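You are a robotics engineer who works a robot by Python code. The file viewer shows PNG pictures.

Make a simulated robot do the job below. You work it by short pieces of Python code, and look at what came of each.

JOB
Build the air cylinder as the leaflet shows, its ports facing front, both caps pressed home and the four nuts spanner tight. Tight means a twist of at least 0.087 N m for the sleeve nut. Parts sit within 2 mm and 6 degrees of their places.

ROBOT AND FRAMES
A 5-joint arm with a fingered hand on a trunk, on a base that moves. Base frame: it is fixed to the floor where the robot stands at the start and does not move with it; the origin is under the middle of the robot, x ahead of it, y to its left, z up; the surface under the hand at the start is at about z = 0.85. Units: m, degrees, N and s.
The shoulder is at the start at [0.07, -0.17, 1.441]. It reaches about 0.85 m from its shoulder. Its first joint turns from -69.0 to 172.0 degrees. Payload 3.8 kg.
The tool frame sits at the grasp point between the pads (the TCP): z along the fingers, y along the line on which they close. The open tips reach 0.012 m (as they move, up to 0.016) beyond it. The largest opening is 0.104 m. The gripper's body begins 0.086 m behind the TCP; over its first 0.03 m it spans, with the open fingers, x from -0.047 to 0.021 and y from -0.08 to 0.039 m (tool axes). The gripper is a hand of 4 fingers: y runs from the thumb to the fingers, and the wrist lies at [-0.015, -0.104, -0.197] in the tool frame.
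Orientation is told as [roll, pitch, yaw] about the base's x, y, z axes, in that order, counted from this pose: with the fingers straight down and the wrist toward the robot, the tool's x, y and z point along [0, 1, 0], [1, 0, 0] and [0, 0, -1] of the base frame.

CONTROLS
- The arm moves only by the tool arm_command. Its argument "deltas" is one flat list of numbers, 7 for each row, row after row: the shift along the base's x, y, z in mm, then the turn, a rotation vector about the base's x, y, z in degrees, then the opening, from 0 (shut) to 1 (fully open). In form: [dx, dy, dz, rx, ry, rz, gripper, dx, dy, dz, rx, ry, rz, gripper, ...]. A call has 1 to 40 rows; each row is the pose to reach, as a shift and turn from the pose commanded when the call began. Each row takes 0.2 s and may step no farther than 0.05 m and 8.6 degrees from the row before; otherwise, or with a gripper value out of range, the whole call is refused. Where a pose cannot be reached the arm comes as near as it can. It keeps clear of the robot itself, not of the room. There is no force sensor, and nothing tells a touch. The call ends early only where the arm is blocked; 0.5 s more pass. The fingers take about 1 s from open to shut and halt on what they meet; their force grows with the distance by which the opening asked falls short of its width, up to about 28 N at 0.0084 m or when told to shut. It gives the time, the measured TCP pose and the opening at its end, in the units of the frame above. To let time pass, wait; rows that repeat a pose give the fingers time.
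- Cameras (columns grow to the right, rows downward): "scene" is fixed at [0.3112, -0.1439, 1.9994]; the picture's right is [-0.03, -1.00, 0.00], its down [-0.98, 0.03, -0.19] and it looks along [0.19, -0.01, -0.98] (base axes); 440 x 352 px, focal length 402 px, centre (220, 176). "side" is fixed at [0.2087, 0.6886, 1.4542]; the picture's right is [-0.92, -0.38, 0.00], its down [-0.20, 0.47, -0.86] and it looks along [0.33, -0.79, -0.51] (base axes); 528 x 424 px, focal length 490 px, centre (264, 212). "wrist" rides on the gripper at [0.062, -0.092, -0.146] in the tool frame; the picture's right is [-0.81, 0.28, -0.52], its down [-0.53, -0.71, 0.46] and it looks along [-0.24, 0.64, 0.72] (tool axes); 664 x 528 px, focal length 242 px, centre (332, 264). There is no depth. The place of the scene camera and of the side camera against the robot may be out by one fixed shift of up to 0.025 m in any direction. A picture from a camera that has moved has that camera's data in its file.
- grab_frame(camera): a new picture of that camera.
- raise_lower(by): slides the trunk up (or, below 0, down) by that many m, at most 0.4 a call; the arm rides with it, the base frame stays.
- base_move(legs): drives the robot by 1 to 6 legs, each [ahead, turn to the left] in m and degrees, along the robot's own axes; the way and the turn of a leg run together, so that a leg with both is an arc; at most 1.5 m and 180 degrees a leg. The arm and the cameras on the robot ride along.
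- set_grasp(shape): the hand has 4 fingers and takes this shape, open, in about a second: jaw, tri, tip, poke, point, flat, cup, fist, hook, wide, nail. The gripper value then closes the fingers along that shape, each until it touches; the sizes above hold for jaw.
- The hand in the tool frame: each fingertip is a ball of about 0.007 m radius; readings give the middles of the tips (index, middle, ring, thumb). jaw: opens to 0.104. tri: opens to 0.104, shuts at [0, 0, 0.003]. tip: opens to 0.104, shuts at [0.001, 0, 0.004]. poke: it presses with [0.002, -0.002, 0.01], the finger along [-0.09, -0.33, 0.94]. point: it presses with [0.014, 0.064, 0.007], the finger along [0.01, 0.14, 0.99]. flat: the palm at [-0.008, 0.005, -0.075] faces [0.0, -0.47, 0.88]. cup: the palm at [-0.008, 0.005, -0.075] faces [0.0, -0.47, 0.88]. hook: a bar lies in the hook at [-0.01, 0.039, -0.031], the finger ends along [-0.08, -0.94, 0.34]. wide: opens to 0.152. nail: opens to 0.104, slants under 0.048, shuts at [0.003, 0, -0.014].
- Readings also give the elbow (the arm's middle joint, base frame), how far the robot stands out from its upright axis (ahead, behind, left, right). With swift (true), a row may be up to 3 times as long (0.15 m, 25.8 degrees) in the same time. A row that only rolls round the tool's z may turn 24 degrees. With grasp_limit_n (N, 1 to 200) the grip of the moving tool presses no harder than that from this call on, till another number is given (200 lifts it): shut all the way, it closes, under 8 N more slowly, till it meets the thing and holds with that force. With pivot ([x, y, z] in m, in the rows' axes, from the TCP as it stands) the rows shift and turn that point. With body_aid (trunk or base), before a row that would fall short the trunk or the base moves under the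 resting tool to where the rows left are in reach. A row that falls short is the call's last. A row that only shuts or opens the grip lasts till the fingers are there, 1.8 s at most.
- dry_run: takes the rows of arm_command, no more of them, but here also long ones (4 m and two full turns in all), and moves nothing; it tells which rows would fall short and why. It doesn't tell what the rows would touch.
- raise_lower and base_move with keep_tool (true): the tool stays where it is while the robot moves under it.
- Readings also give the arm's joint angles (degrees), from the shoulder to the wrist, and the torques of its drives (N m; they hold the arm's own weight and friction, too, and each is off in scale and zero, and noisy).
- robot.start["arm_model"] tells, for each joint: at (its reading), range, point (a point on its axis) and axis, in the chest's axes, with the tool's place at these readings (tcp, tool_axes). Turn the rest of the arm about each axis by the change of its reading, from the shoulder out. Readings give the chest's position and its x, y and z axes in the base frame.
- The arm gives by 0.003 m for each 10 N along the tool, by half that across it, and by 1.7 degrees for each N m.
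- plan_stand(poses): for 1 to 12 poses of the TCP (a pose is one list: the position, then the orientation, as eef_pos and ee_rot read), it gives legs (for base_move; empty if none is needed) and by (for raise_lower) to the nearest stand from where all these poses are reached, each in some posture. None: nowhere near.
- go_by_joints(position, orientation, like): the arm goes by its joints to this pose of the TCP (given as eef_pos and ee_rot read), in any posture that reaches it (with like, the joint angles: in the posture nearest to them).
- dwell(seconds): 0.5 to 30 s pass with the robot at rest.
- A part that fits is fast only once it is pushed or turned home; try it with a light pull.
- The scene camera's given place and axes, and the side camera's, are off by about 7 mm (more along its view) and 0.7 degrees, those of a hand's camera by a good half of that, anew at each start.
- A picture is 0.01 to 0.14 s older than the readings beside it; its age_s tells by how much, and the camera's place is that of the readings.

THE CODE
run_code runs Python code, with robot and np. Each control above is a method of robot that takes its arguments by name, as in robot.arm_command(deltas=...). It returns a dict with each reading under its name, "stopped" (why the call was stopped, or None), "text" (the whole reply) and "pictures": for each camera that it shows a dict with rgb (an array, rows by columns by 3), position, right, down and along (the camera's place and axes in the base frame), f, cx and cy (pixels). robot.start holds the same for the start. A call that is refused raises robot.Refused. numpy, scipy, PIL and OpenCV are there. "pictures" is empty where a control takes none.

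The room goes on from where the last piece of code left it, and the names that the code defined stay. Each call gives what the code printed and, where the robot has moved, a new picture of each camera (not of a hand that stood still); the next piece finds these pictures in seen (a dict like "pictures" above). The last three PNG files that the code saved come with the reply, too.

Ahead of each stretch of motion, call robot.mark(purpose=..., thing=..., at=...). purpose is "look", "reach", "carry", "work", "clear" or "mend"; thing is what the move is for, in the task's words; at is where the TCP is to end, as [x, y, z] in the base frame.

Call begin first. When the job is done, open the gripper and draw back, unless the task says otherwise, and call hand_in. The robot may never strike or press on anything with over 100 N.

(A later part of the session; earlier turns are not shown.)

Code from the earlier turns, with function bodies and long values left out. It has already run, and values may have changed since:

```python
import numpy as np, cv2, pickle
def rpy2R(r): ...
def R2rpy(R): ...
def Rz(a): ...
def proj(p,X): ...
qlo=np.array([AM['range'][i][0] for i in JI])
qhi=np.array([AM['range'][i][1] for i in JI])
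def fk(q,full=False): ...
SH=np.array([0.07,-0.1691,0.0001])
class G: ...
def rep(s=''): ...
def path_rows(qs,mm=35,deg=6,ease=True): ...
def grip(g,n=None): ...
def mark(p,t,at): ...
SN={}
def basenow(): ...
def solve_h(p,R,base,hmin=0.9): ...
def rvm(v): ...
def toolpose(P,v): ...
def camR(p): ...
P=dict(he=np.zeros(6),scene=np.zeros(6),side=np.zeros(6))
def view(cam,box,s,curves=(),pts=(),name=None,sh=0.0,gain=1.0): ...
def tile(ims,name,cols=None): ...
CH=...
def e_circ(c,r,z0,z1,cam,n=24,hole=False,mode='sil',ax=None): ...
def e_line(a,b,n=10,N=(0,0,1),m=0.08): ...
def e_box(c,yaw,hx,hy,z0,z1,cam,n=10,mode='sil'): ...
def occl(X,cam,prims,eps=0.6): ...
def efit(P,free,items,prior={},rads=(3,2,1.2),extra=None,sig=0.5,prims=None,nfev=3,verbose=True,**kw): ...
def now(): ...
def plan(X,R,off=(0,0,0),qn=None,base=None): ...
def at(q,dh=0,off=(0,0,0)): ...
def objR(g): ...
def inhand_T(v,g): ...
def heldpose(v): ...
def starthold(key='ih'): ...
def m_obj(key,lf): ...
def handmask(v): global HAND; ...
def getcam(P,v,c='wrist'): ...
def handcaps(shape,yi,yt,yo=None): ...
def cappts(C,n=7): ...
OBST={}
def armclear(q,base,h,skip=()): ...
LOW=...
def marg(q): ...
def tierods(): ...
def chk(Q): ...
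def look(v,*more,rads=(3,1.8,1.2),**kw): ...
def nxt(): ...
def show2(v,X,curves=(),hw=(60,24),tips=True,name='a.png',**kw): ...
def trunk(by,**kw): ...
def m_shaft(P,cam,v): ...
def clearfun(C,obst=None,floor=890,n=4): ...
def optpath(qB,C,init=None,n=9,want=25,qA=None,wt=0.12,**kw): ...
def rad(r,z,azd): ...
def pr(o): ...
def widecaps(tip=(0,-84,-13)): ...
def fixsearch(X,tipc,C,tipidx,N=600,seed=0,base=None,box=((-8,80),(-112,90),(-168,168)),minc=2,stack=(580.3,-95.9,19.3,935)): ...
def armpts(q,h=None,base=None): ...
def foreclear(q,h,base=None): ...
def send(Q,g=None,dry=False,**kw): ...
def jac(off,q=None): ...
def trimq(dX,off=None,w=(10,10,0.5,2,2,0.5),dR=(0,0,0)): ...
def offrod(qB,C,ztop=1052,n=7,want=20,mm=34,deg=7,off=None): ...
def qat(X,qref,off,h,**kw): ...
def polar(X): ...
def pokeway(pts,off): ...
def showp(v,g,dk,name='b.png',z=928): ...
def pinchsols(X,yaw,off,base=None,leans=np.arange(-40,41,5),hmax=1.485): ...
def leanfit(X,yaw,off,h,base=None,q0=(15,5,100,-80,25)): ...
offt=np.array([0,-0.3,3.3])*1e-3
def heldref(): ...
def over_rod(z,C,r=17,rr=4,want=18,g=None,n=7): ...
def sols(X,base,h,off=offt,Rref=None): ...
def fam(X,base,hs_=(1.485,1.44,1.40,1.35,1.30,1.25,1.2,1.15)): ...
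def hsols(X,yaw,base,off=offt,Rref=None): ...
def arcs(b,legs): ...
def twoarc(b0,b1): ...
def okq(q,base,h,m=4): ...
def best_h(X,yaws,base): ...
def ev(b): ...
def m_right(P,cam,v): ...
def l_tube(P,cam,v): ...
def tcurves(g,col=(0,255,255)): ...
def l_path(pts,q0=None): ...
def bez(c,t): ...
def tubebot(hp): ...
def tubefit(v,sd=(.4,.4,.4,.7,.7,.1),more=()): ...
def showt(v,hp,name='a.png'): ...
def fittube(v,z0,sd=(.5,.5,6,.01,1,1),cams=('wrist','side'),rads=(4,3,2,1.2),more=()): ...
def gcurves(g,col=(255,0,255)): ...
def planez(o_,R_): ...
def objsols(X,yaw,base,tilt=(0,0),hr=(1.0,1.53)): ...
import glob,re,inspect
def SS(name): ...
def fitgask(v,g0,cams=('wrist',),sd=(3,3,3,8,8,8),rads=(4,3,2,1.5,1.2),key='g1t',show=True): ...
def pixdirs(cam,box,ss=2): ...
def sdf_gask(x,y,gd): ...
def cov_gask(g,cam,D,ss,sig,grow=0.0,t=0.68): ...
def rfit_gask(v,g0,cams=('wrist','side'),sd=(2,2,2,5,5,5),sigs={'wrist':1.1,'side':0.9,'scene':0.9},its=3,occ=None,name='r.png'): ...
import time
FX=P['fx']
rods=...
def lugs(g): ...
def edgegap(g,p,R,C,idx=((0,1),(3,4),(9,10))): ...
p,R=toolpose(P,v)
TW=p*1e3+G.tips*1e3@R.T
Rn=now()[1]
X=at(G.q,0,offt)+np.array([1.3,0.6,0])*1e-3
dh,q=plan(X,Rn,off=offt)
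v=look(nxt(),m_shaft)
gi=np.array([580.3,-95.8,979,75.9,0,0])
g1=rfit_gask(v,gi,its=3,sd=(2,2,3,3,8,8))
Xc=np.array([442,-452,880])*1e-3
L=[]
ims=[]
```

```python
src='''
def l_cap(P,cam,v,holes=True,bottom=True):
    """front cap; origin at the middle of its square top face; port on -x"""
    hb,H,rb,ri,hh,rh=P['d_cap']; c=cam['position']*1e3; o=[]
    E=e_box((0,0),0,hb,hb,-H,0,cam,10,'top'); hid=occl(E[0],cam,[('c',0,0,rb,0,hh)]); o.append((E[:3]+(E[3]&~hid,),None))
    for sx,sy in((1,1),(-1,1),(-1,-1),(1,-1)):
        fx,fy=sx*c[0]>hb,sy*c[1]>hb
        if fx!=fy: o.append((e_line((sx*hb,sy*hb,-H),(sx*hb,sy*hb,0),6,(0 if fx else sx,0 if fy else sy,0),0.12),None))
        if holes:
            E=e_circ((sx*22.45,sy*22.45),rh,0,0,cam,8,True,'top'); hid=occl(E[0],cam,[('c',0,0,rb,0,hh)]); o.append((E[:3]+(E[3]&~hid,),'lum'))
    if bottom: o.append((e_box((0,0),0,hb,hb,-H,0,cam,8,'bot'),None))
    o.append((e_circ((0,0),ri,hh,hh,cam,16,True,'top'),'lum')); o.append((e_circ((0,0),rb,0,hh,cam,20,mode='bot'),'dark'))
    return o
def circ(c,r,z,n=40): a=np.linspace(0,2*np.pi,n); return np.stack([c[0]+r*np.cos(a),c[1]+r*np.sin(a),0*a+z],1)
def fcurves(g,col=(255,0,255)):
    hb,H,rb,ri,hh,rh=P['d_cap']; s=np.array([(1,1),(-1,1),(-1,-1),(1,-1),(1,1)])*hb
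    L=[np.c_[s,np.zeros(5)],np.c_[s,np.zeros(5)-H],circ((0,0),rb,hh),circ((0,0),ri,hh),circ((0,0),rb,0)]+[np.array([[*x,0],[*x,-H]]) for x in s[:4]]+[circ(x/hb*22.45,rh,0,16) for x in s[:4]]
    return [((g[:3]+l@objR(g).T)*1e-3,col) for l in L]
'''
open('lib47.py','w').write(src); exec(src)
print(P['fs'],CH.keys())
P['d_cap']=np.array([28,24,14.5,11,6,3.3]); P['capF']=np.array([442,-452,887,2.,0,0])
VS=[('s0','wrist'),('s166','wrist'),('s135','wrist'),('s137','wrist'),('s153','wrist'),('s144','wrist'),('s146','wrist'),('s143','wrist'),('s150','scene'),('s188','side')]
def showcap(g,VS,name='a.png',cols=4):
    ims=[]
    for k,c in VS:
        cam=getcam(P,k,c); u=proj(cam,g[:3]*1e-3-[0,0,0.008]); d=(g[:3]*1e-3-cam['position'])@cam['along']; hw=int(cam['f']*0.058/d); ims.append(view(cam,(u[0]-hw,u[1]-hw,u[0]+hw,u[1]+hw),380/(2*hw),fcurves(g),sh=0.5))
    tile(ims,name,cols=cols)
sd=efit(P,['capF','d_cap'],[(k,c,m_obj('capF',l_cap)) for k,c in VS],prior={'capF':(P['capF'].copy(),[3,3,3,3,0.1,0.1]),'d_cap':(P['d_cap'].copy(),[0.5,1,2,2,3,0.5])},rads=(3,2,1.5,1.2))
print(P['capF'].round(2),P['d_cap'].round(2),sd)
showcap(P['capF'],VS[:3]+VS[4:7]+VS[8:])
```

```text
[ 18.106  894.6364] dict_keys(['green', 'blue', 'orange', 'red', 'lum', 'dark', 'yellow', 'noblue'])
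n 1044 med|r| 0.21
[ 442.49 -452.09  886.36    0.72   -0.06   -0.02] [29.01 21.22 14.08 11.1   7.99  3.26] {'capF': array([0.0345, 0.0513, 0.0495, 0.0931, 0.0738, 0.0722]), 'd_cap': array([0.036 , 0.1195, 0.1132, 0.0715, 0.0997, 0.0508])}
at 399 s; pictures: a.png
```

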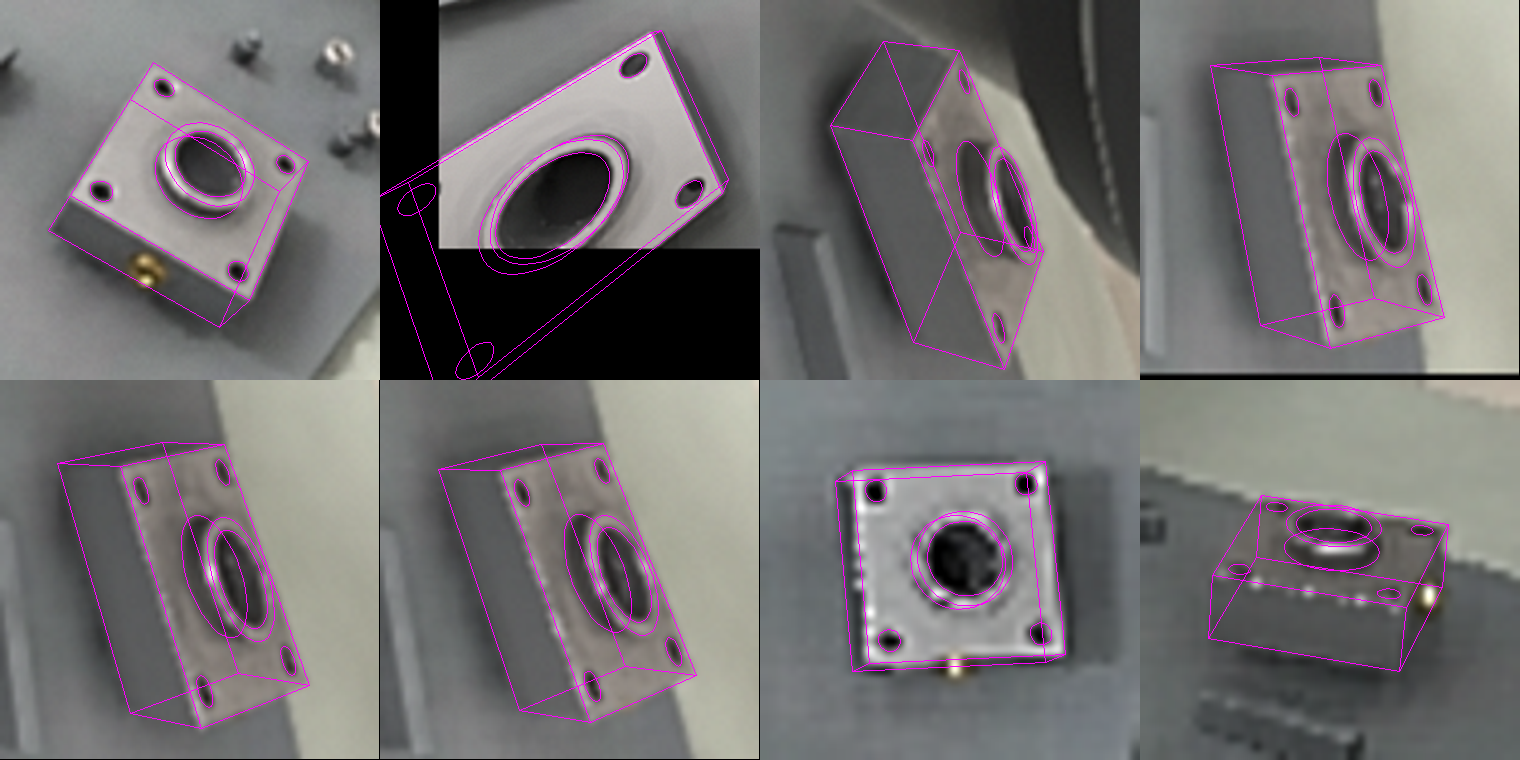

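```python
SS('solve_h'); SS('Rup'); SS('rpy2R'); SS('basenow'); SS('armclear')
cp=P['capF']; B=basenow(); print(B)
def capgrasp(k,lam,phi): 
    return Rz(k)@rvm(np.array([lam,0,0.]))@rvm(np.array([0,phi,0.]))@rpy2R([0,0,0])
def solsT(X,R,B,hr=(1.0,1.485)):
    return [(h,q) for h,q in solve_h(np.array(X)*1e-3-R@offt,R,B) if hr[0]<=h<=hr[1] and marg(q)>2]
print(solve_h(np.array([442.5,-452,876])*1e-3,Rz(0.7)@capgrasp(0,0,0),B))
```

```text
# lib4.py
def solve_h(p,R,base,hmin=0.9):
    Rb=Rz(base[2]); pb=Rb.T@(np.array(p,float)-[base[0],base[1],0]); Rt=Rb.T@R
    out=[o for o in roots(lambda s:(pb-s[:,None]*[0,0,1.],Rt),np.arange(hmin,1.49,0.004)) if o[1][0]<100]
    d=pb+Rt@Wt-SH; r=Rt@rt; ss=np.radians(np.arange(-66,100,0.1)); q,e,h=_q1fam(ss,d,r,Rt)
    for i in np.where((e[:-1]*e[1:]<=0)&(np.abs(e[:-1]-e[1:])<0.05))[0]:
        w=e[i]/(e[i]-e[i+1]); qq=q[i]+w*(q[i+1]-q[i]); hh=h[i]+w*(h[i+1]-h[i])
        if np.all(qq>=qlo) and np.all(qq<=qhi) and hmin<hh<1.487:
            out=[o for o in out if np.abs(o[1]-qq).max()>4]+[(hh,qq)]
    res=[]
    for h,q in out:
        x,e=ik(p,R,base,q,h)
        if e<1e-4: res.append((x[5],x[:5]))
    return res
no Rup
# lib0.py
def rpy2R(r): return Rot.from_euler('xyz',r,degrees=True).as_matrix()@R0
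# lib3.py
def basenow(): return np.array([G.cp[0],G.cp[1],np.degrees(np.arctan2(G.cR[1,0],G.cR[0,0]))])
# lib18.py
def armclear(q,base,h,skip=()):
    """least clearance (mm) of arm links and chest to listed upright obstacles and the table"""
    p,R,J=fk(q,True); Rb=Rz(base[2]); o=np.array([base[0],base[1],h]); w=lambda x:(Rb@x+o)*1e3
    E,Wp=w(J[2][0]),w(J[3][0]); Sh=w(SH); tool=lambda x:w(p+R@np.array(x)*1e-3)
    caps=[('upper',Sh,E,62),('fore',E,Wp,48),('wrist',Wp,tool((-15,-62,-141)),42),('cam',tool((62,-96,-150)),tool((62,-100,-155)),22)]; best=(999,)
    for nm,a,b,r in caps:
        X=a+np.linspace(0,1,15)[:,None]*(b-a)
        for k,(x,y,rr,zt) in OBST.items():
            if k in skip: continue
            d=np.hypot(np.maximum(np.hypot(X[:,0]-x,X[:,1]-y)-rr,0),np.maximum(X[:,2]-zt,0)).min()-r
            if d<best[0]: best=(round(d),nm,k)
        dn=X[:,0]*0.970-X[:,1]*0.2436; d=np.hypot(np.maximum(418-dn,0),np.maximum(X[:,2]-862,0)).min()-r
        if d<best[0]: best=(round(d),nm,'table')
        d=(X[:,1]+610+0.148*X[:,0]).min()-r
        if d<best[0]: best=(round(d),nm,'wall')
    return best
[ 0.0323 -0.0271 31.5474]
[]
at 399 s; pictures: none, as the robot has not moved
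```

```python
B=G.base.copy(); print(B)
t0=time.time()
for k in (0,90,-90):
  for lam in (-30,-20,-15,-10,-5,0,5,10,15,20,30):
    Gq=capgrasp(k,lam,0)
    a=solsT([442.5,-452.1,875.5],Rz(0.7)@Gq,B,(1.0,1.487)); b=solsT([580.3,-95.8,1068],Rz(-14.1)@Gq,B,(1.0,1.487))
    if a or b: print(k,lam,'pick',[(round(h,3),q.round(0).tolist(),armclear(q,B,h)[0]) for h,q in a],'place',[(round(h,3),q.round(0).tolist()) for h,q in b])
print(time.time()-t0)
```

```text
[ 0.0284 -0.0216 31.8   ]
0 -5 pick [] place [(np.float64(1.442), [2.0, 31.0, 123.0, -102.0, 49.0])]
0 10 pick [(np.float64(1.484), [-44.0, 50.0, 55.0, 21.0, 80.0], 109)] place []
0 15 pick [(np.float64(1.469), [-45.0, 51.0, 53.0, 28.0, 84.0], 92)] place []
0 20 pick [(np.float64(1.454), [-45.0, 52.0, 50.0, 34.0, 89.0], 76)] place [(np.float64(1.437), [-59.0, 121.0, 126.0, -53.0, 170.0])]
0 30 pick [(np.float64(1.42), [-45.0, 54.0, 43.0, 49.0, 96.0], 46)] place [(np.float64(1.413), [-45.0, 96.0, 128.0, -47.0, 149.0])]
90 -30 pick [(np.float64(1.401), [-57.0, 61.0, 56.0, 55.0, -2.0], 58)] place [(np.float64(1.414), [-43.0, 99.0, 126.0, -28.0, 48.0])]
90 -20 pick [(np.float64(1.382), [-63.0, 69.0, 59.0, 54.0, 9.0], 63)] place [(np.float64(1.429), [-46.0, 106.0, 119.0, -16.0, 61.0])]
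90 -15 pick [] place [(np.float64(1.432), [-48.0, 109.0, 116.0, -9.0, 66.0])]
90 -10 pick [] place [(np.float64(1.433), [-49.0, 111.0, 112.0, -2.0, 71.0])]
90 -5 pick [] place [(np.float64(1.431), [-49.0, 113.0, 109.0, 5.0, 75.0])]
90 0 pick [] place [(np.float64(1.425), [-49.0, 115.0, 105.0, 12.0, 80.0])]
90 5 pick [] place [(np.float64(1.415), [-49.0, 116.0, 102.0, 20.0, 84.0])]
90 10 pick [] place [(np.float64(1.401), [-49.0, 117.0, 98.0, 27.0, 88.0])]
90 15 pick [] place [(np.float64(1.382), [-48.0, 118.0, 95.0, 35.0, 92.0])]
90 20 pick [] place [(np.float64(1.359), [-47.0, 119.0, 92.0, 43.0, 97.0])]
90 30 pick [] place [(np.float64(1.29), [-42.0, 120.0, 85.0, 60.0, 107.0]), (np.float64(1.03), [-16.0, 131.0, 73.0, 87.0, 130.0])]
-90 20 pick [(np.float64(1.456), [-46.0, 49.0, 88.0, -59.0, 159.0], 102)] place []
0.21680879592895508
at 399 s; pictures: none, as the robot has not moved
```

```python
for th in (10,15,20,25,31.8,37,45):
  Bt=np.array([B[0],B[1],th])
  for lam in (-25,-20,-15,-10,-5,0):
    Gq=capgrasp(90,lam,0)
    a=solsT([442.5,-452.1,875.5],Rz(0.7)@Gq,Bt,(1.0,1.487)); b=solsT([580.3,-95.8,1068],Rz(-14.1)@Gq,Bt,(1.0,1.487))
    if a: print(th,lam,'pick',[(round(float(h),3),q.round(0).tolist(),armclear(q,Bt,h)[:3]) for h,q in a],'place',[(round(float(h),3),q.round(0).tolist()) for h,q in b])
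Ct=handcaps('tri',36,-36); Xh,rh=cappts(Ct,9)
for lam in (-25,-20,-15,-10):
  for off in (0,4,8,12):
    R=Rz(-14.1)@capgrasp(90,lam,0); back=Rz(-14.1)@[1,0,0]
    W=np.array([580.3,-95.8,990.3])+off*back+(Xh-offt*1e3)@R.T
    ds=[(np.hypot(np.maximum(np.hypot(W[:,0]-x,W[:,1]-y)-rr,0),np.maximum(W[:,2]-zt,0))-rh).min() for x,y,rr,zt in tierods()]
    print(lam,off,np.round(ds,1))
```

```text
10 -25 pick [(1.311, [-58.0, 92.0, 80.0, 43.0, 13.0], (60, 'fore', 'wall'))] place []
10 -20 pick [(1.306, [-60.0, 96.0, 79.0, 45.0, 18.0], (63, 'fore', 'wall'))] place []
10 -15 pick [(1.301, [-62.0, 100.0, 77.0, 47.0, 23.0], (66, 'fore', 'wall'))] place []
10 -10 pick [(1.294, [-64.0, 104.0, 76.0, 51.0, 28.0], (68, 'fore', 'wall'))] place []
15 -25 pick [(1.335, [-59.0, 86.0, 76.0, 44.0, 10.0], (60, 'fore', 'wall'))] place []
15 -20 pick [(1.33, [-61.0, 90.0, 75.0, 46.0, 15.0], (63, 'fore', 'wall'))] place []
15 -15 pick [(1.323, [-63.0, 94.0, 74.0, 48.0, 21.0], (66, 'fore', 'wall'))] place []
20 -25 pick [(1.356, [-60.0, 79.0, 71.0, 47.0, 8.0], (60, 'fore', 'wall'))] place [(1.276, [-30.0, 135.0, 127.0, -11.0, 81.0])]
20 -20 pick [(1.349, [-62.0, 83.0, 71.0, 48.0, 13.0], (63, 'fore', 'wall'))] place [(1.277, [-31.0, 136.0, 123.0, -4.0, 84.0])]
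25 -25 pick [(1.373, [-60.0, 73.0, 66.0, 49.0, 6.0], (60, 'fore', 'wall'))] place [(1.351, [-39.0, 121.0, 126.0, -19.0, 69.0])]
25 -20 pick [(1.365, [-63.0, 77.0, 66.0, 50.0, 11.0], (63, 'fore', 'wall'))] place [(1.358, [-40.0, 123.0, 123.0, -12.0, 73.0])]
31.8 -25 pick [(1.392, [-60.0, 65.0, 58.0, 54.0, 3.0], (60, 'fore', 'wall'))] place [(1.422, [-45.0, 103.0, 123.0, -22.0, 55.0])]
31.8 -20 pick [(1.382, [-63.0, 69.0, 59.0, 54.0, 9.0], (63, 'fore', 'wall'))] place [(1.429, [-46.0, 106.0, 119.0, -16.0, 61.0])]
37 -25 pick [(1.403, [-59.0, 59.0, 51.0, 58.0, 2.0], (60, 'fore', 'wall'))] place [(1.471, [-47.0, 90.0, 118.0, -21.0, 45.0])]
37 -20 pick [(1.392, [-62.0, 63.0, 53.0, 58.0, 7.0], (63, 'fore', 'wall'))] place [(1.474, [-49.0, 94.0, 115.0, -16.0, 52.0])]
45 -25 pick [(1.414, [-57.0, 51.0, 38.0, 66.0, 0.0], (60, 'fore', 'wall'))] place []
45 -20 pick [(1.402, [-61.0, 54.0, 42.0, 65.0, 6.0], (63, 'fore', 'wall'))] place []
-25 0 [10.1 10.6 10.2 15.9 -1.  -7.2]
-25 4 [ 7.5 13.2 12.4 12.6  0.6 -6. ]
-25 8 [ 5.5 14.6 15.   9.4  3.5 -2.8]
-25 12 [ 4.4 15.5 17.9  6.7  6.9  0.7]
-20 0 [ 9.9 10.3 11.5 15.9 -0.3 -5.3]
-20 4 [ 7.4 13.4 14.1 12.5  2.6 -2. ]
-20 8 [ 5.4 15.4 17.   9.4  6.1  1.6]
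-20 12 [ 4.4 17.5 20.   6.7  9.8  5.3]
-15 0 [ 9.8 10.1 12.9 15.9  1.6 -1.3]
-15 4 [ 7.2 13.2 15.8 12.5  5.2  2.5]
-15 8 [ 5.3 16.3 18.8  9.4  9.   6.2]
-15 12 [ 4.3 18.7 22.1  6.7 12.9  9.9]
-10 0 [ 9.7 10.  14.5 15.9  4.2  3.3]
-10 4 [ 7.2 13.  17.4 12.5  8.1  7.1]
-10 8 [ 5.3 16.3 20.6  9.4 12.  10.9]
-10 12 [ 4.3 19.7 24.   6.6 16.  14.7]
at 399 s; pictures: none, as the robot has not moved
```

```python
cam=getcam(P,'s150','scene'); u=proj(cam,np.array([470,-400,865])*1e-3); box=(int(u[0]-60),int(u[1]-50),int(u[0]+60),int(u[1]+50))
grid=[np.array([[x,y,867] for y in np.linspace(-540,-260,20)])*1e-3 for x in range(400,600,50)]+[np.array([[x,y,867] for x in np.linspace(380,600,20)])*1e-3 for y in range(-550,-250,50)]
view(cam,box,10,[(g_,(0,255,255)) for g_ in grid],name='a.png',sh=0.6)
print(LOW); print(qlo,qhi)
Gq=capgrasp(90,-20,0); Rp=Rz(0.72)@Gq; Xp=np.array([442.5,-452.1,875.4])+8*(Rz(0.72)@[1,0,0])
print(solsT(Xp,Rp,G.base), R2rpy(Rp))
```

```text
{'postA': (530.5, 75.4, 15.5, 871), 'postB': (np.float64(679.8547302621631), np.float64(35.47676367703056), 15.5, 871), 'postC': (np.float64(623.5859977737616), np.float64(129.0932513564785), 12, 871), 'postD': (np.float64(566.6607056541462), np.float64(222.66725574510906), 12, 871), 'cup': (np.float64(548.724476151879), np.float64(148.4723665423504), 14, 877), 'bush': (np.float64(638.5502990509442), np.float64(105.37078582299061), 15.5, 882), 'black': (np.float64(735.7267117377252), np.float64(258.6577479280915), 19, 888), 'orgT': (np.float64(582.2426263450378), np.float64(120.4804851083205), 19, np.float64(865.3074328239127)), 'blueP': (606, 56.5, 15.5, 872), 'brassA': (662.6, 279.9, 15.5, 872), 'brassB': (586.6, 298.6, 15.5, 872), 'dark': (719, 186, 15.5, 873), 'red': (700.3, 111.7, 12, 871), 'g1post': (657.4, -280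, 23.5, 869.5), 'g2post': (636.7, -362.3, 23.5, 873), 'tubepost': (616, -445, 23.5, 873), 'spanner': (605, -252, 12, 864)}
[ -66.  -23.    2. -115. -172.] [170. 147. 144. 115. 172.]
[(np.float64(1.3782451949539676), array([-62.5803,  69.7945,  58.8754,  54.6474,   9.6878]))] [-20.     0.    90.72]
at 399 s; pictures: a.png
```

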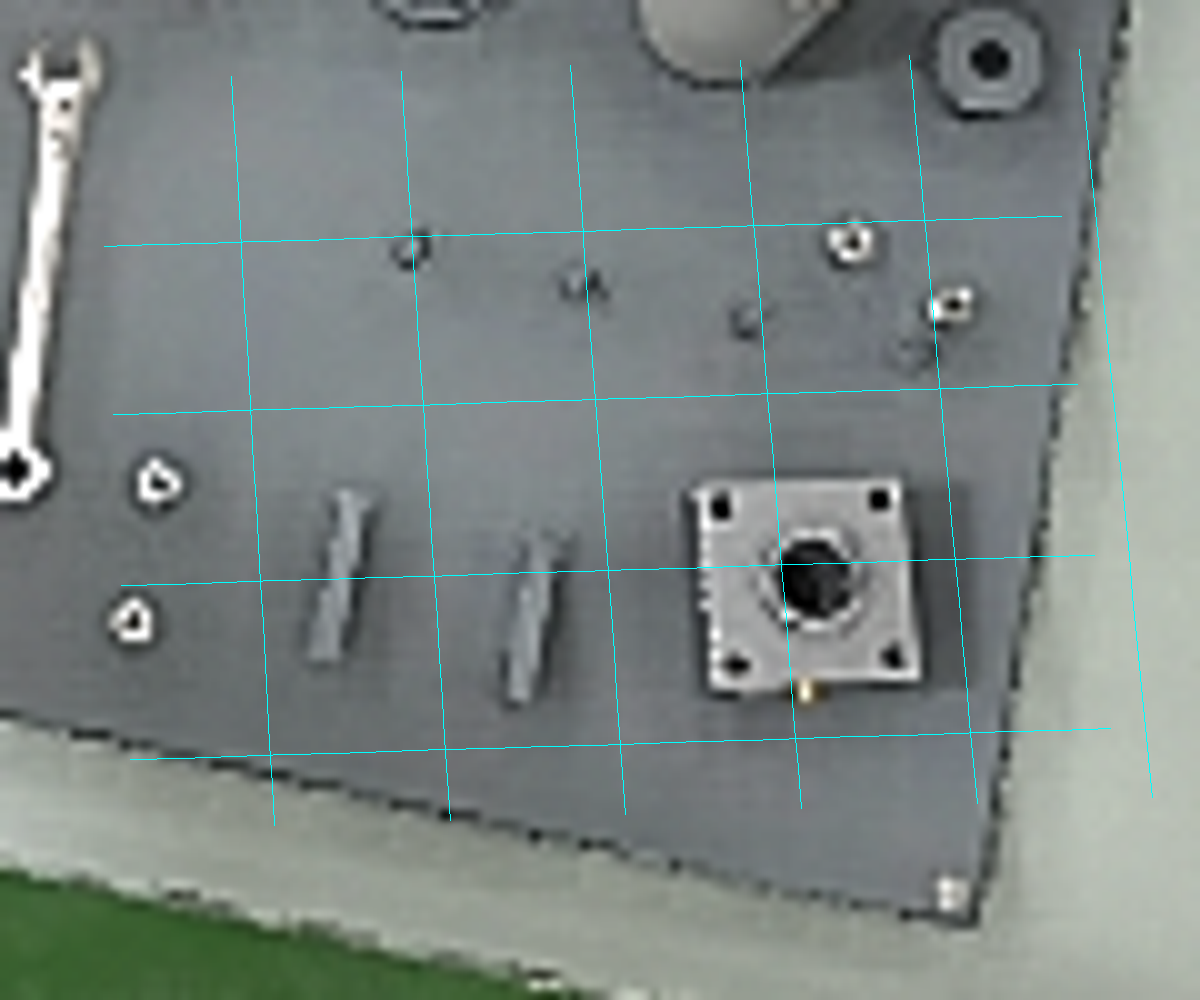

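```python
del OBST['tubeF']; OBST['tubeF']=(580.3,-95.9,32,979.5)
dh,qB=plan(Xp*1e-3+[0,0,0.040],Rp,off=offt,qn=np.array([-62.5803,69.7945,58.8754,54.6474,9.6878])); print(dh,qB,G.hc+dh)
Co=handcaps('tri',45,-45)
mark('clear','gasket',at(G.q,dh))
trunk(dh); rep()
OBST['capF']=(442.5,-452.1,41,895)
W=optpath(qB,Co,want=25,n=8,floor=880)
Q=path_rows(W,mm=40,deg=7); print(len(Q), chk(Q))
cf=clearfun(Co,floor=860)
for q in Q: print(q.round(0),np.round(at(q)*1e3,0),'%.0f'%cf(q).min(),'%.0f'%marg(q),armclear(q,G.base,G.hc))
```

```text
0.08272069648852742 [-62.9891  70.0587  61.0857  52.517    9.7635] 1.4209625331718316
 t400.9 p [ 0.5825 -0.0962  1.0721] rpy [-20.   -5.5  75.9] w0.0675 h1.4210 base [ 0.0284 -0.0216 31.8   ] | meas-model mm [-0.7 -1.7  1.1] deg [ 0.1 -0.4 -0. ]
14 True
[-43. 100. 116.  -8.  57.] [ 590. -102. 1069.] 35 23 (115, 'wrist', 'cage')
[-43.  98. 109.   2.  57.] [ 603. -118. 1063.] 27 23 (112, 'wrist', 'cage')
[-43.  95. 101.  13.  56.] [ 613. -140. 1058.] 25 23 (118, 'wrist', 'cage')
[-44.  93.  94.  25.  55.] [ 613. -168. 1051.] 30 22 (130, 'wrist', 'cage')
[-45.  90.  86.  37.  52.] [ 604. -201. 1042.] 43 21 (152, 'wrist', 'cage')
[-47.  88.  80.  46.  49.] [ 588. -234. 1031.] 64 19 (177, 'wrist', 'cage')
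[-49.  85.  75.  53.  45.] [ 570. -266. 1018.] 93 17 (183, 'upper', 'wall')
[-52.  83.  71.  57.  40.] [ 552. -297. 1003.] 119 14 (175, 'upper', 'wall')
[-54.  80.  68.  58.  35.] [ 534. -327.  987.] 104 12 (165, 'fore', 'wall')
[-56.  78.  66.  59.  29.] [ 515. -357.  970.] 70 10 (140, 'fore', 'wall')
[-59.  75.  64.  58.  23.] [ 495. -385.  953.] 42 7 (117, 'fore', 'wall')
[-61.  73.  63.  56.  17.] [ 475. -415.  937.] 27 5 (96, 'fore', 'wall')
[-62.  71.  62.  54.  12.] [ 458. -440.  924.] 17 4 (80, 'fore', 'wall')
[-63.  70.  61.  53.  10.] [ 449. -452.  919.] 10 3 (73, 'fore', 'wall')
at 401 s; pictures: scene, wrist, side
```

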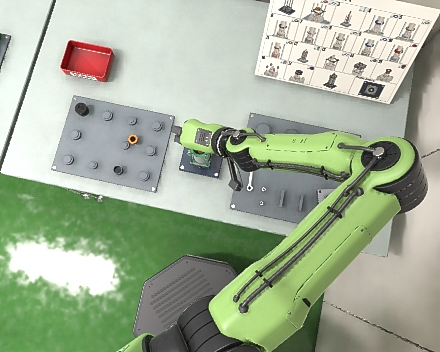

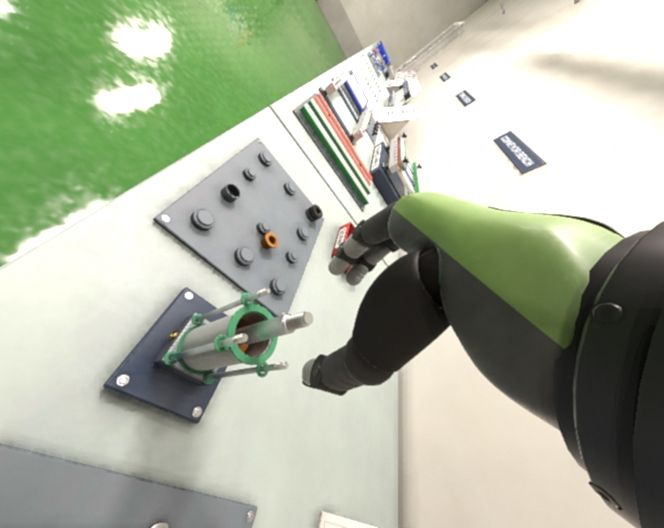

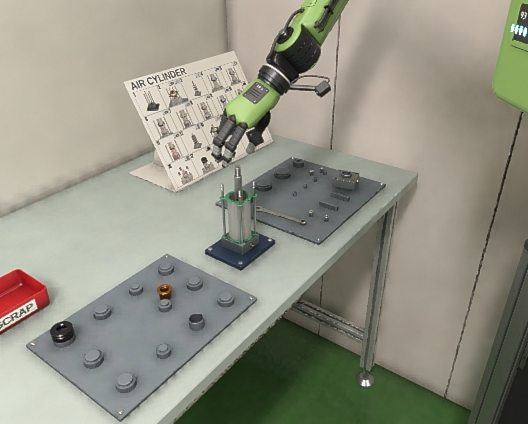

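```python
def armpts(q,base=None,h=None):
    base=G.base if base is None else base; h=G.hc if h is None else h
    p,R,J=fk(q,True); Rb=Rz(base[2]); o=np.array([base[0],base[1],h]); w=lambda x:(Rb@x+o)*1e3
    return w(SH),w(J[2][0]),w(J[3][0]),w(p)
print(np.round(armpts(qB,h=1.381))); print(np.round(armpts(G.q)))
# wall check in the side camera: foot line of the wall and the table's right edge
v0='s150'; cam=getcam(P,v0,'scene')
wall=[np.array([[x,-610-0.148*x,z] for x in np.linspace(-100,1100,30)])*1e-3 for z in(0,500,860,1200)]
a=view(cam,(240,0,440,352),3,[(w_,(255,0,0)) for w_ in wall])
cam=getcam(P,'s193','side'); b=view(cam,(200,0,528,424),2.5,[(w_,(255,0,0)) for w_ in wall]); tile([a,b],'a.png')
```

```text
[[ 177. -128. 1381.]
 [ 269. -447. 1302.]
 [ 398. -547. 1069.]
 [ 448. -443.  877.]]
[[ 177. -128. 1421.]
 [ 407. -379. 1445.]
 [ 500. -192. 1251.]
 [ 580.  -87. 1071.]]
at 401 s; pictures: a.png
```

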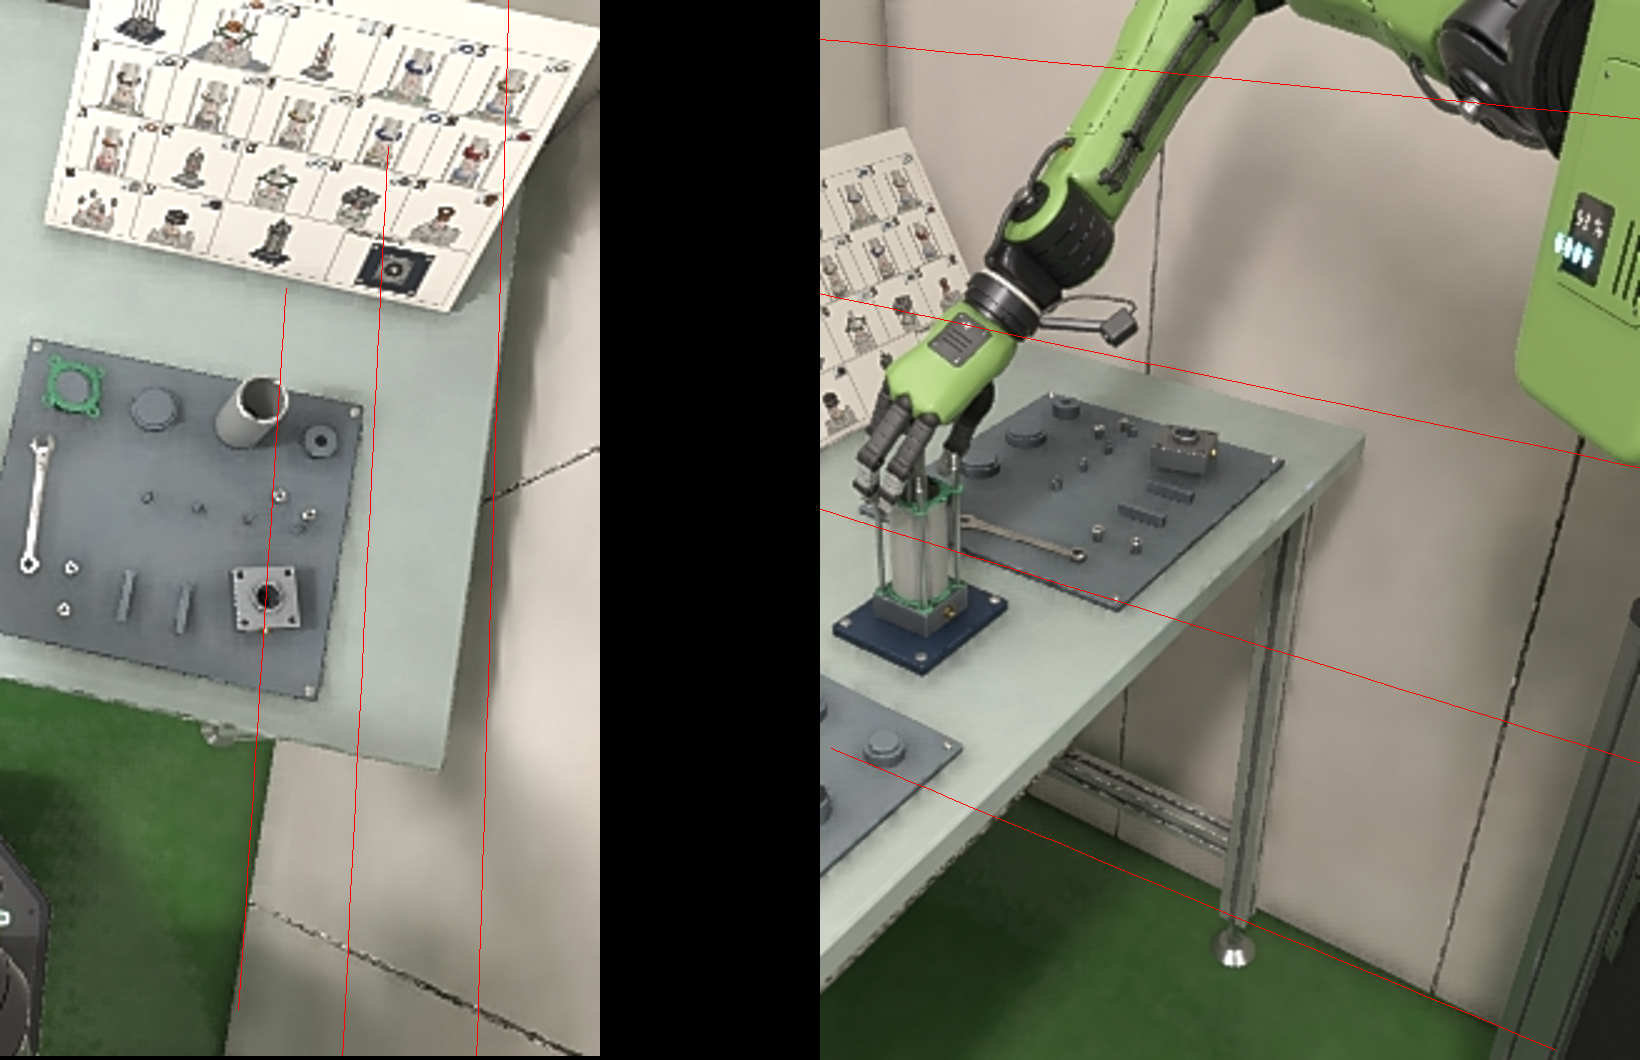

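```python
mark('reach','front cap',Xp*1e-3)
send(Q,0.80); rep()
v=look(nxt())
P['capF2']=P['capF'].copy()
sd=efit(P,['capF2'],[(v,c,m_obj('capF2',l_cap)) for c in('wrist',)],prior={'capF2':(P['capF'].copy(),[2,2,2,2,0.1,0.1])},rads=(3,2,1.2)); print(P['capF2'].round(2),sd)
p,R=toolpose(P,v); print('tips',(p*1e3+G.tips*1e3@R.T).round(1),'mid',(p+R@offt)*1e3,Xp,R2rpy(R))
show2(v,P['capF2'][:3],fcurves(P['capF2']),hw=(110,34))
```

```text
t404.3 p [ 0.4493 -0.4514  0.9182] rpy [-20.1   0.   90.6] w0.0834 h1.4210 base [ 0.0284 -0.0216 31.8   ] | meas-model mm [-1.2 -1.   0.8] deg [ 0.2 -0.4 -0.1]
n 233 med|r| 0.13
s194 [-0.    1.58  0.17  0.01  0.05  0.05] +- [0.1  0.07 0.21 0.02 0.06 0.02]
corr mm [-1.47  0.68  1.86] deg [ 0.26 -0.36 -0.02]
n 114 med|r| 0.15
[ 442.78 -451.    885.53    0.79   -0.04   -0.03] {'capF2': array([0.166 , 0.148 , 0.2502, 0.1536, 0.092 , 0.0919])}
tips [[ 441.5 -400.5  912.6]
 [ 457.8 -401.   918.3]
 [ 454.6 -456.3  979.9]
 [ 450.4 -498.1  916.9]] mid [ 450.1431 -449.9822  916.1644] [ 450.4994 -451.9995  875.4   ] [-20.016   -0.0295  90.6566]
Traceback (most recent call last):
  File "code307", line 7, in <module>
    show2(v,P['capF2'][:3],fcurves(P['capF2']),hw=(110,34))
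    ~~~~~^^^^^^^^^^^^^^^^^^^^^^^^^^^^^^^^^^^^^^^^^^^^^^^^^^
TypeError: only integer scalar arrays can be converted to a scalar index
at 404 s; pictures: scene, wrist, side
```

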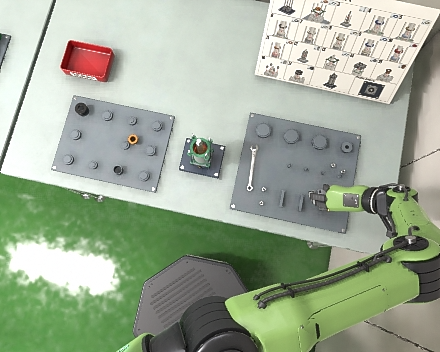

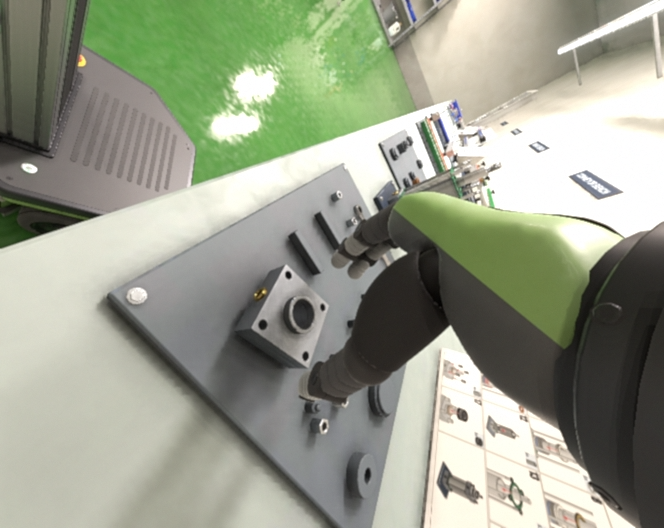

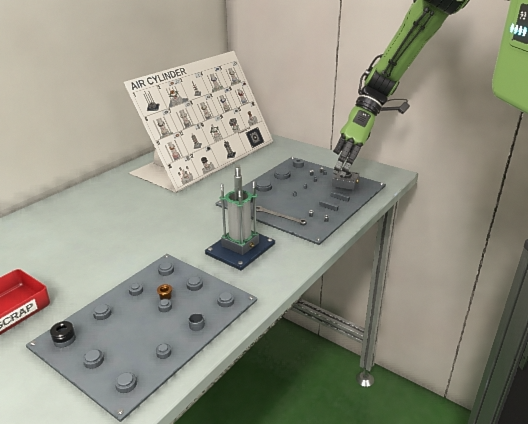

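```python
def restore(name,fn):
    t=open(fn).read(); m=re.search(r'^def '+name+r'\(.*?(?=^\S)',t+'\nX',re.S|re.M); exec(m.group(0),globals())
restore('ray','lib0.py'); restore('circ','lib6.py')
src=open('lib47.py').read().replace('def circ(','def circ0(').replace('circ((0,0),rb,hh),circ((0,0),ri,hh),circ((0,0),rb,0)','circ0((0,0),rb,hh),circ0((0,0),ri,hh),circ0((0,0),rb,0)').replace('[circ(x/hb','[circ0(x/hb'); open('lib47.py','w').write(src); exec(src)
mark('reach','front cap',Xp*1e-3)
trunk(-0.042); rep()
v=look(nxt())
sd=efit(P,['capF2'],[(v,c,m_obj('capF2',l_cap)) for c in('wrist',)],prior={'capF2':(P['capF'].copy(),[2,2,2,2,0.1,0.1])},rads=(3,2,1.2)); print(P['capF2'].round(2),sd)
p,R=toolpose(P,v); print('tips',(p*1e3+G.tips*1e3@R.T).round(1),'mid',(p+R@offt)*1e3,Xp,R2rpy(R))
show2(v,P['capF2'][:3],fcurves(P['capF2']),hw=(110,34))
```

```text
t405.4 p [ 0.4493 -0.4513  0.8787] rpy [-20.    0.1  90.7] w0.0834 h1.3790 base [ 0.0284 -0.0216 31.8   ] | meas-model mm [-1.2 -0.9  3.3] deg [ 0.1 -0.3  0. ]
n 241 med|r| 0.17
s195 [ 0.59  1.3  -0.8   0.09  0.08  0.  ] +- [0.07 0.09 0.2  0.02 0.05 0.02]
corr mm [-1.2   0.59  2.49] deg [ 0.23 -0.26  0.01]
n 74 med|r| 0.22
[ 442.58 -451.26  885.88    0.58   -0.07   -0.07] {'capF2': array([0.2016, 0.211 , 0.2773, 0.201 , 0.0929, 0.0962])}
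tips [[ 441.7 -400.6  871.2]
 [ 458.1 -401.1  876.9]
 [ 454.9 -456.3  938.5]
 [ 450.7 -498.2  875.5]] mid [ 450.3955 -450.0928  874.7956] [ 450.4994 -451.9995  875.4   ] [-19.9134  -0.0032  90.6868]
at 405 s; pictures: scene, wrist, side, a.png
```

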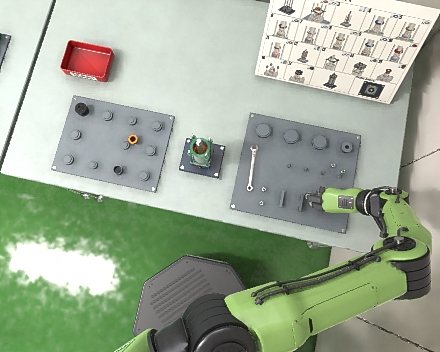

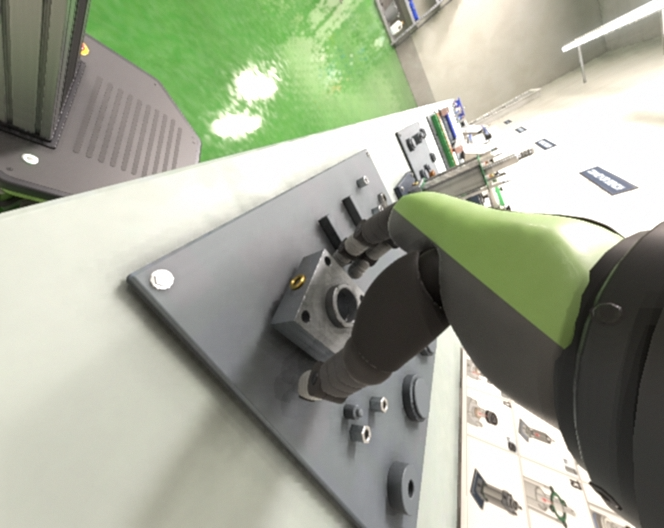

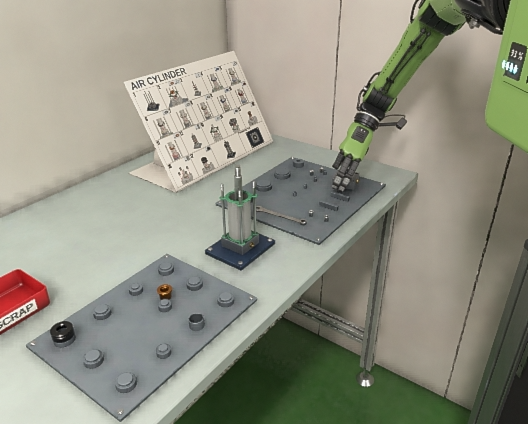

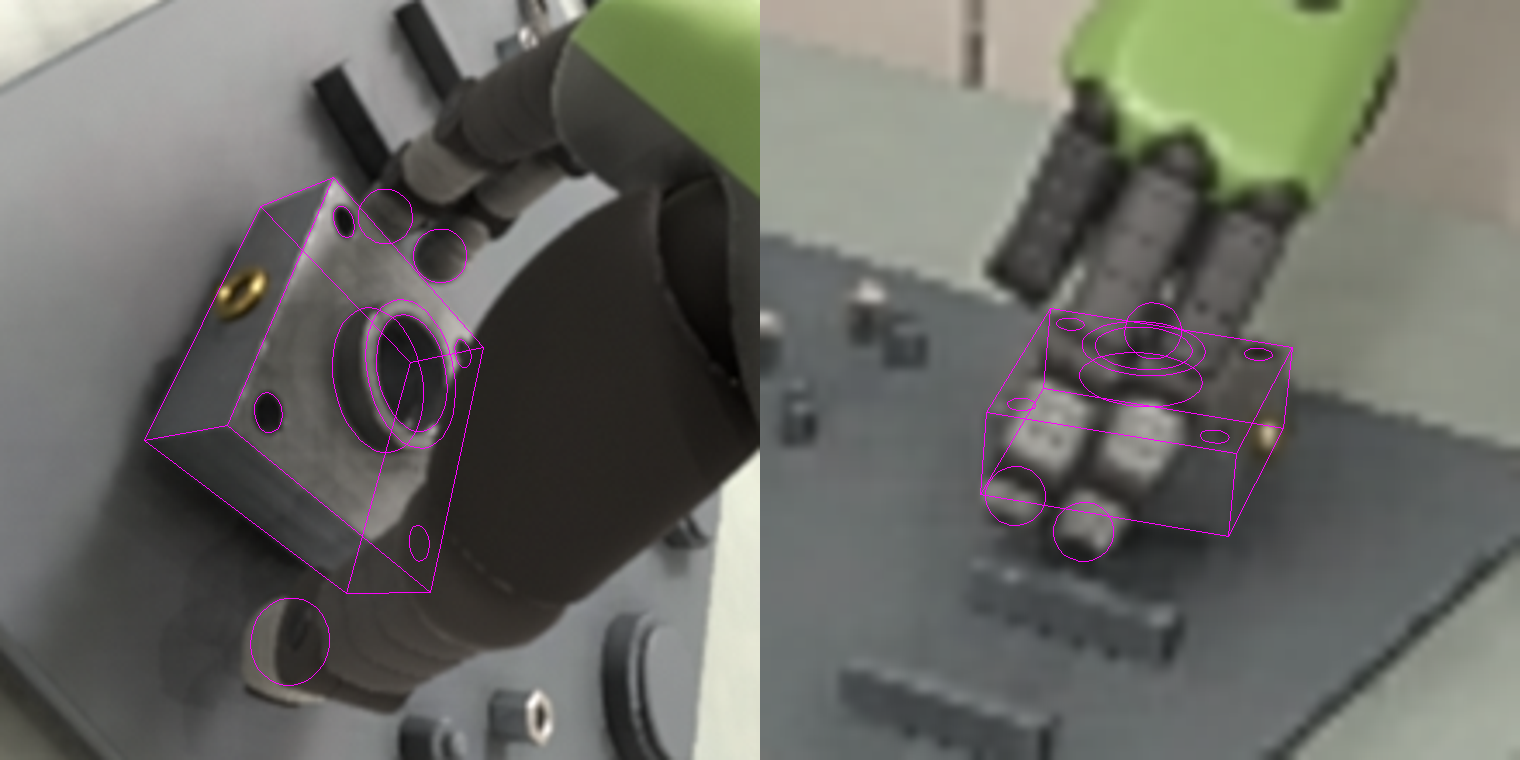

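```python
def fitcap(v,g0,cams=('wrist',),sd=(2,2,2,3,3,3),rads=(3,2,1.2),key='capF2',more=()):
    P[key]=np.array(g0,float)
    s=efit(P,[key],[(v,c,m_obj(key,l_cap)) for c in cams],prior={key:(np.array(g0,float),list(sd))},rads=rads); print('cap',P[key].round(2),'+-',s[key].round(2)); return P[key].copy()
mark('reach','front cap',G.p)
grip(0.42,20); rep(); print(G.tips*1e3)
v=look(nxt()); gc=fitcap(v,P['capF2']); G.ho,G.hR=inhand_T(v,gc); starthold(); print(G.ho*1e3,G.hR[:,2])
so=objsols(np.array([580.3,-95.8,1080]),-14.08,basenow()); print([(round(s[0],4),s[1].round(1),R2rpy(s[2]).round(1)) for s in so])
if G.w>0.05 and so:
    mark('carry','front cap',[0.588,-0.098,1.07])
    trunk(so[0][0]-G.hc); rep()
    v=look(nxt()); g0=heldpose(v); print(g0); gc=fitcap(v,g0)
    show2(v,gc[:3],fcurves(gc),hw=(110,34))
```

```text
t406.7 p [ 0.4493 -0.4512  0.8783] rpy [-20.    0.1  90.7] w0.0510 h1.3790 base [ 0.0284 -0.0216 31.8   ] | meas-model mm [-1.2 -0.8  2.9] deg [ 0.1 -0.3  0. ]
[[  8.9  34.1   4.6]
 [ -8.5  34.7   3.5]
 [-25.2  -6.4 -59.9]
 [  0.2 -32.3   2.9]]
n 240 med|r| 0.13
s196 [ 0.22  1.37 -0.97  0.08  0.07 -0.03] +- [0.07 0.08 0.2  0.02 0.05 0.02]
corr mm [-1.59  0.78  1.96] deg [ 0.23 -0.24 -0.02]
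n 63 med|r| 0.19
cap [ 441.85 -449.7   886.6    -0.46   -0.36   -0.92] +- [0.37 0.48 0.55 0.28 0.38 0.34]
[  3.4674   0.0087 -11.0762] [-0.3254  0.0065 -0.9456]
[(np.float64(1.4205), array([-46.2, 108.7, 117.5, -12.2,  62.6]), array([-19. ,  -0.4,  77. ]))]
 t407.9 p [ 0.4503 -0.4519  0.9192] rpy [-20.   -0.2  90.8] w0.0491 h1.4205 base [ 0.0284 -0.0216 31.8   ] | meas-model mm [-0.2 -1.5  2.3] deg [ 0.4 -0.3  0.1]
n 233 med|r| 0.12
s197 [-0.81  1.53 -0.77 -0.03  0.05 -0.05] +- [0.1  0.07 0.21 0.02 0.06 0.02]
corr mm [-1.5   0.79  1.64] deg [ 0.28 -0.23 -0.02]
[ 441.9578 -449.716   927.7981   -0.4587   -0.3042   -0.8996]
n 66 med|r| 0.19
cap [ 442.22 -449.88  927.07    0.57   -0.21   -1.45] +- [0.25 0.3  0.39 0.26 0.31 0.33]
at 408 s; pictures: scene, wrist, side, a.png
```

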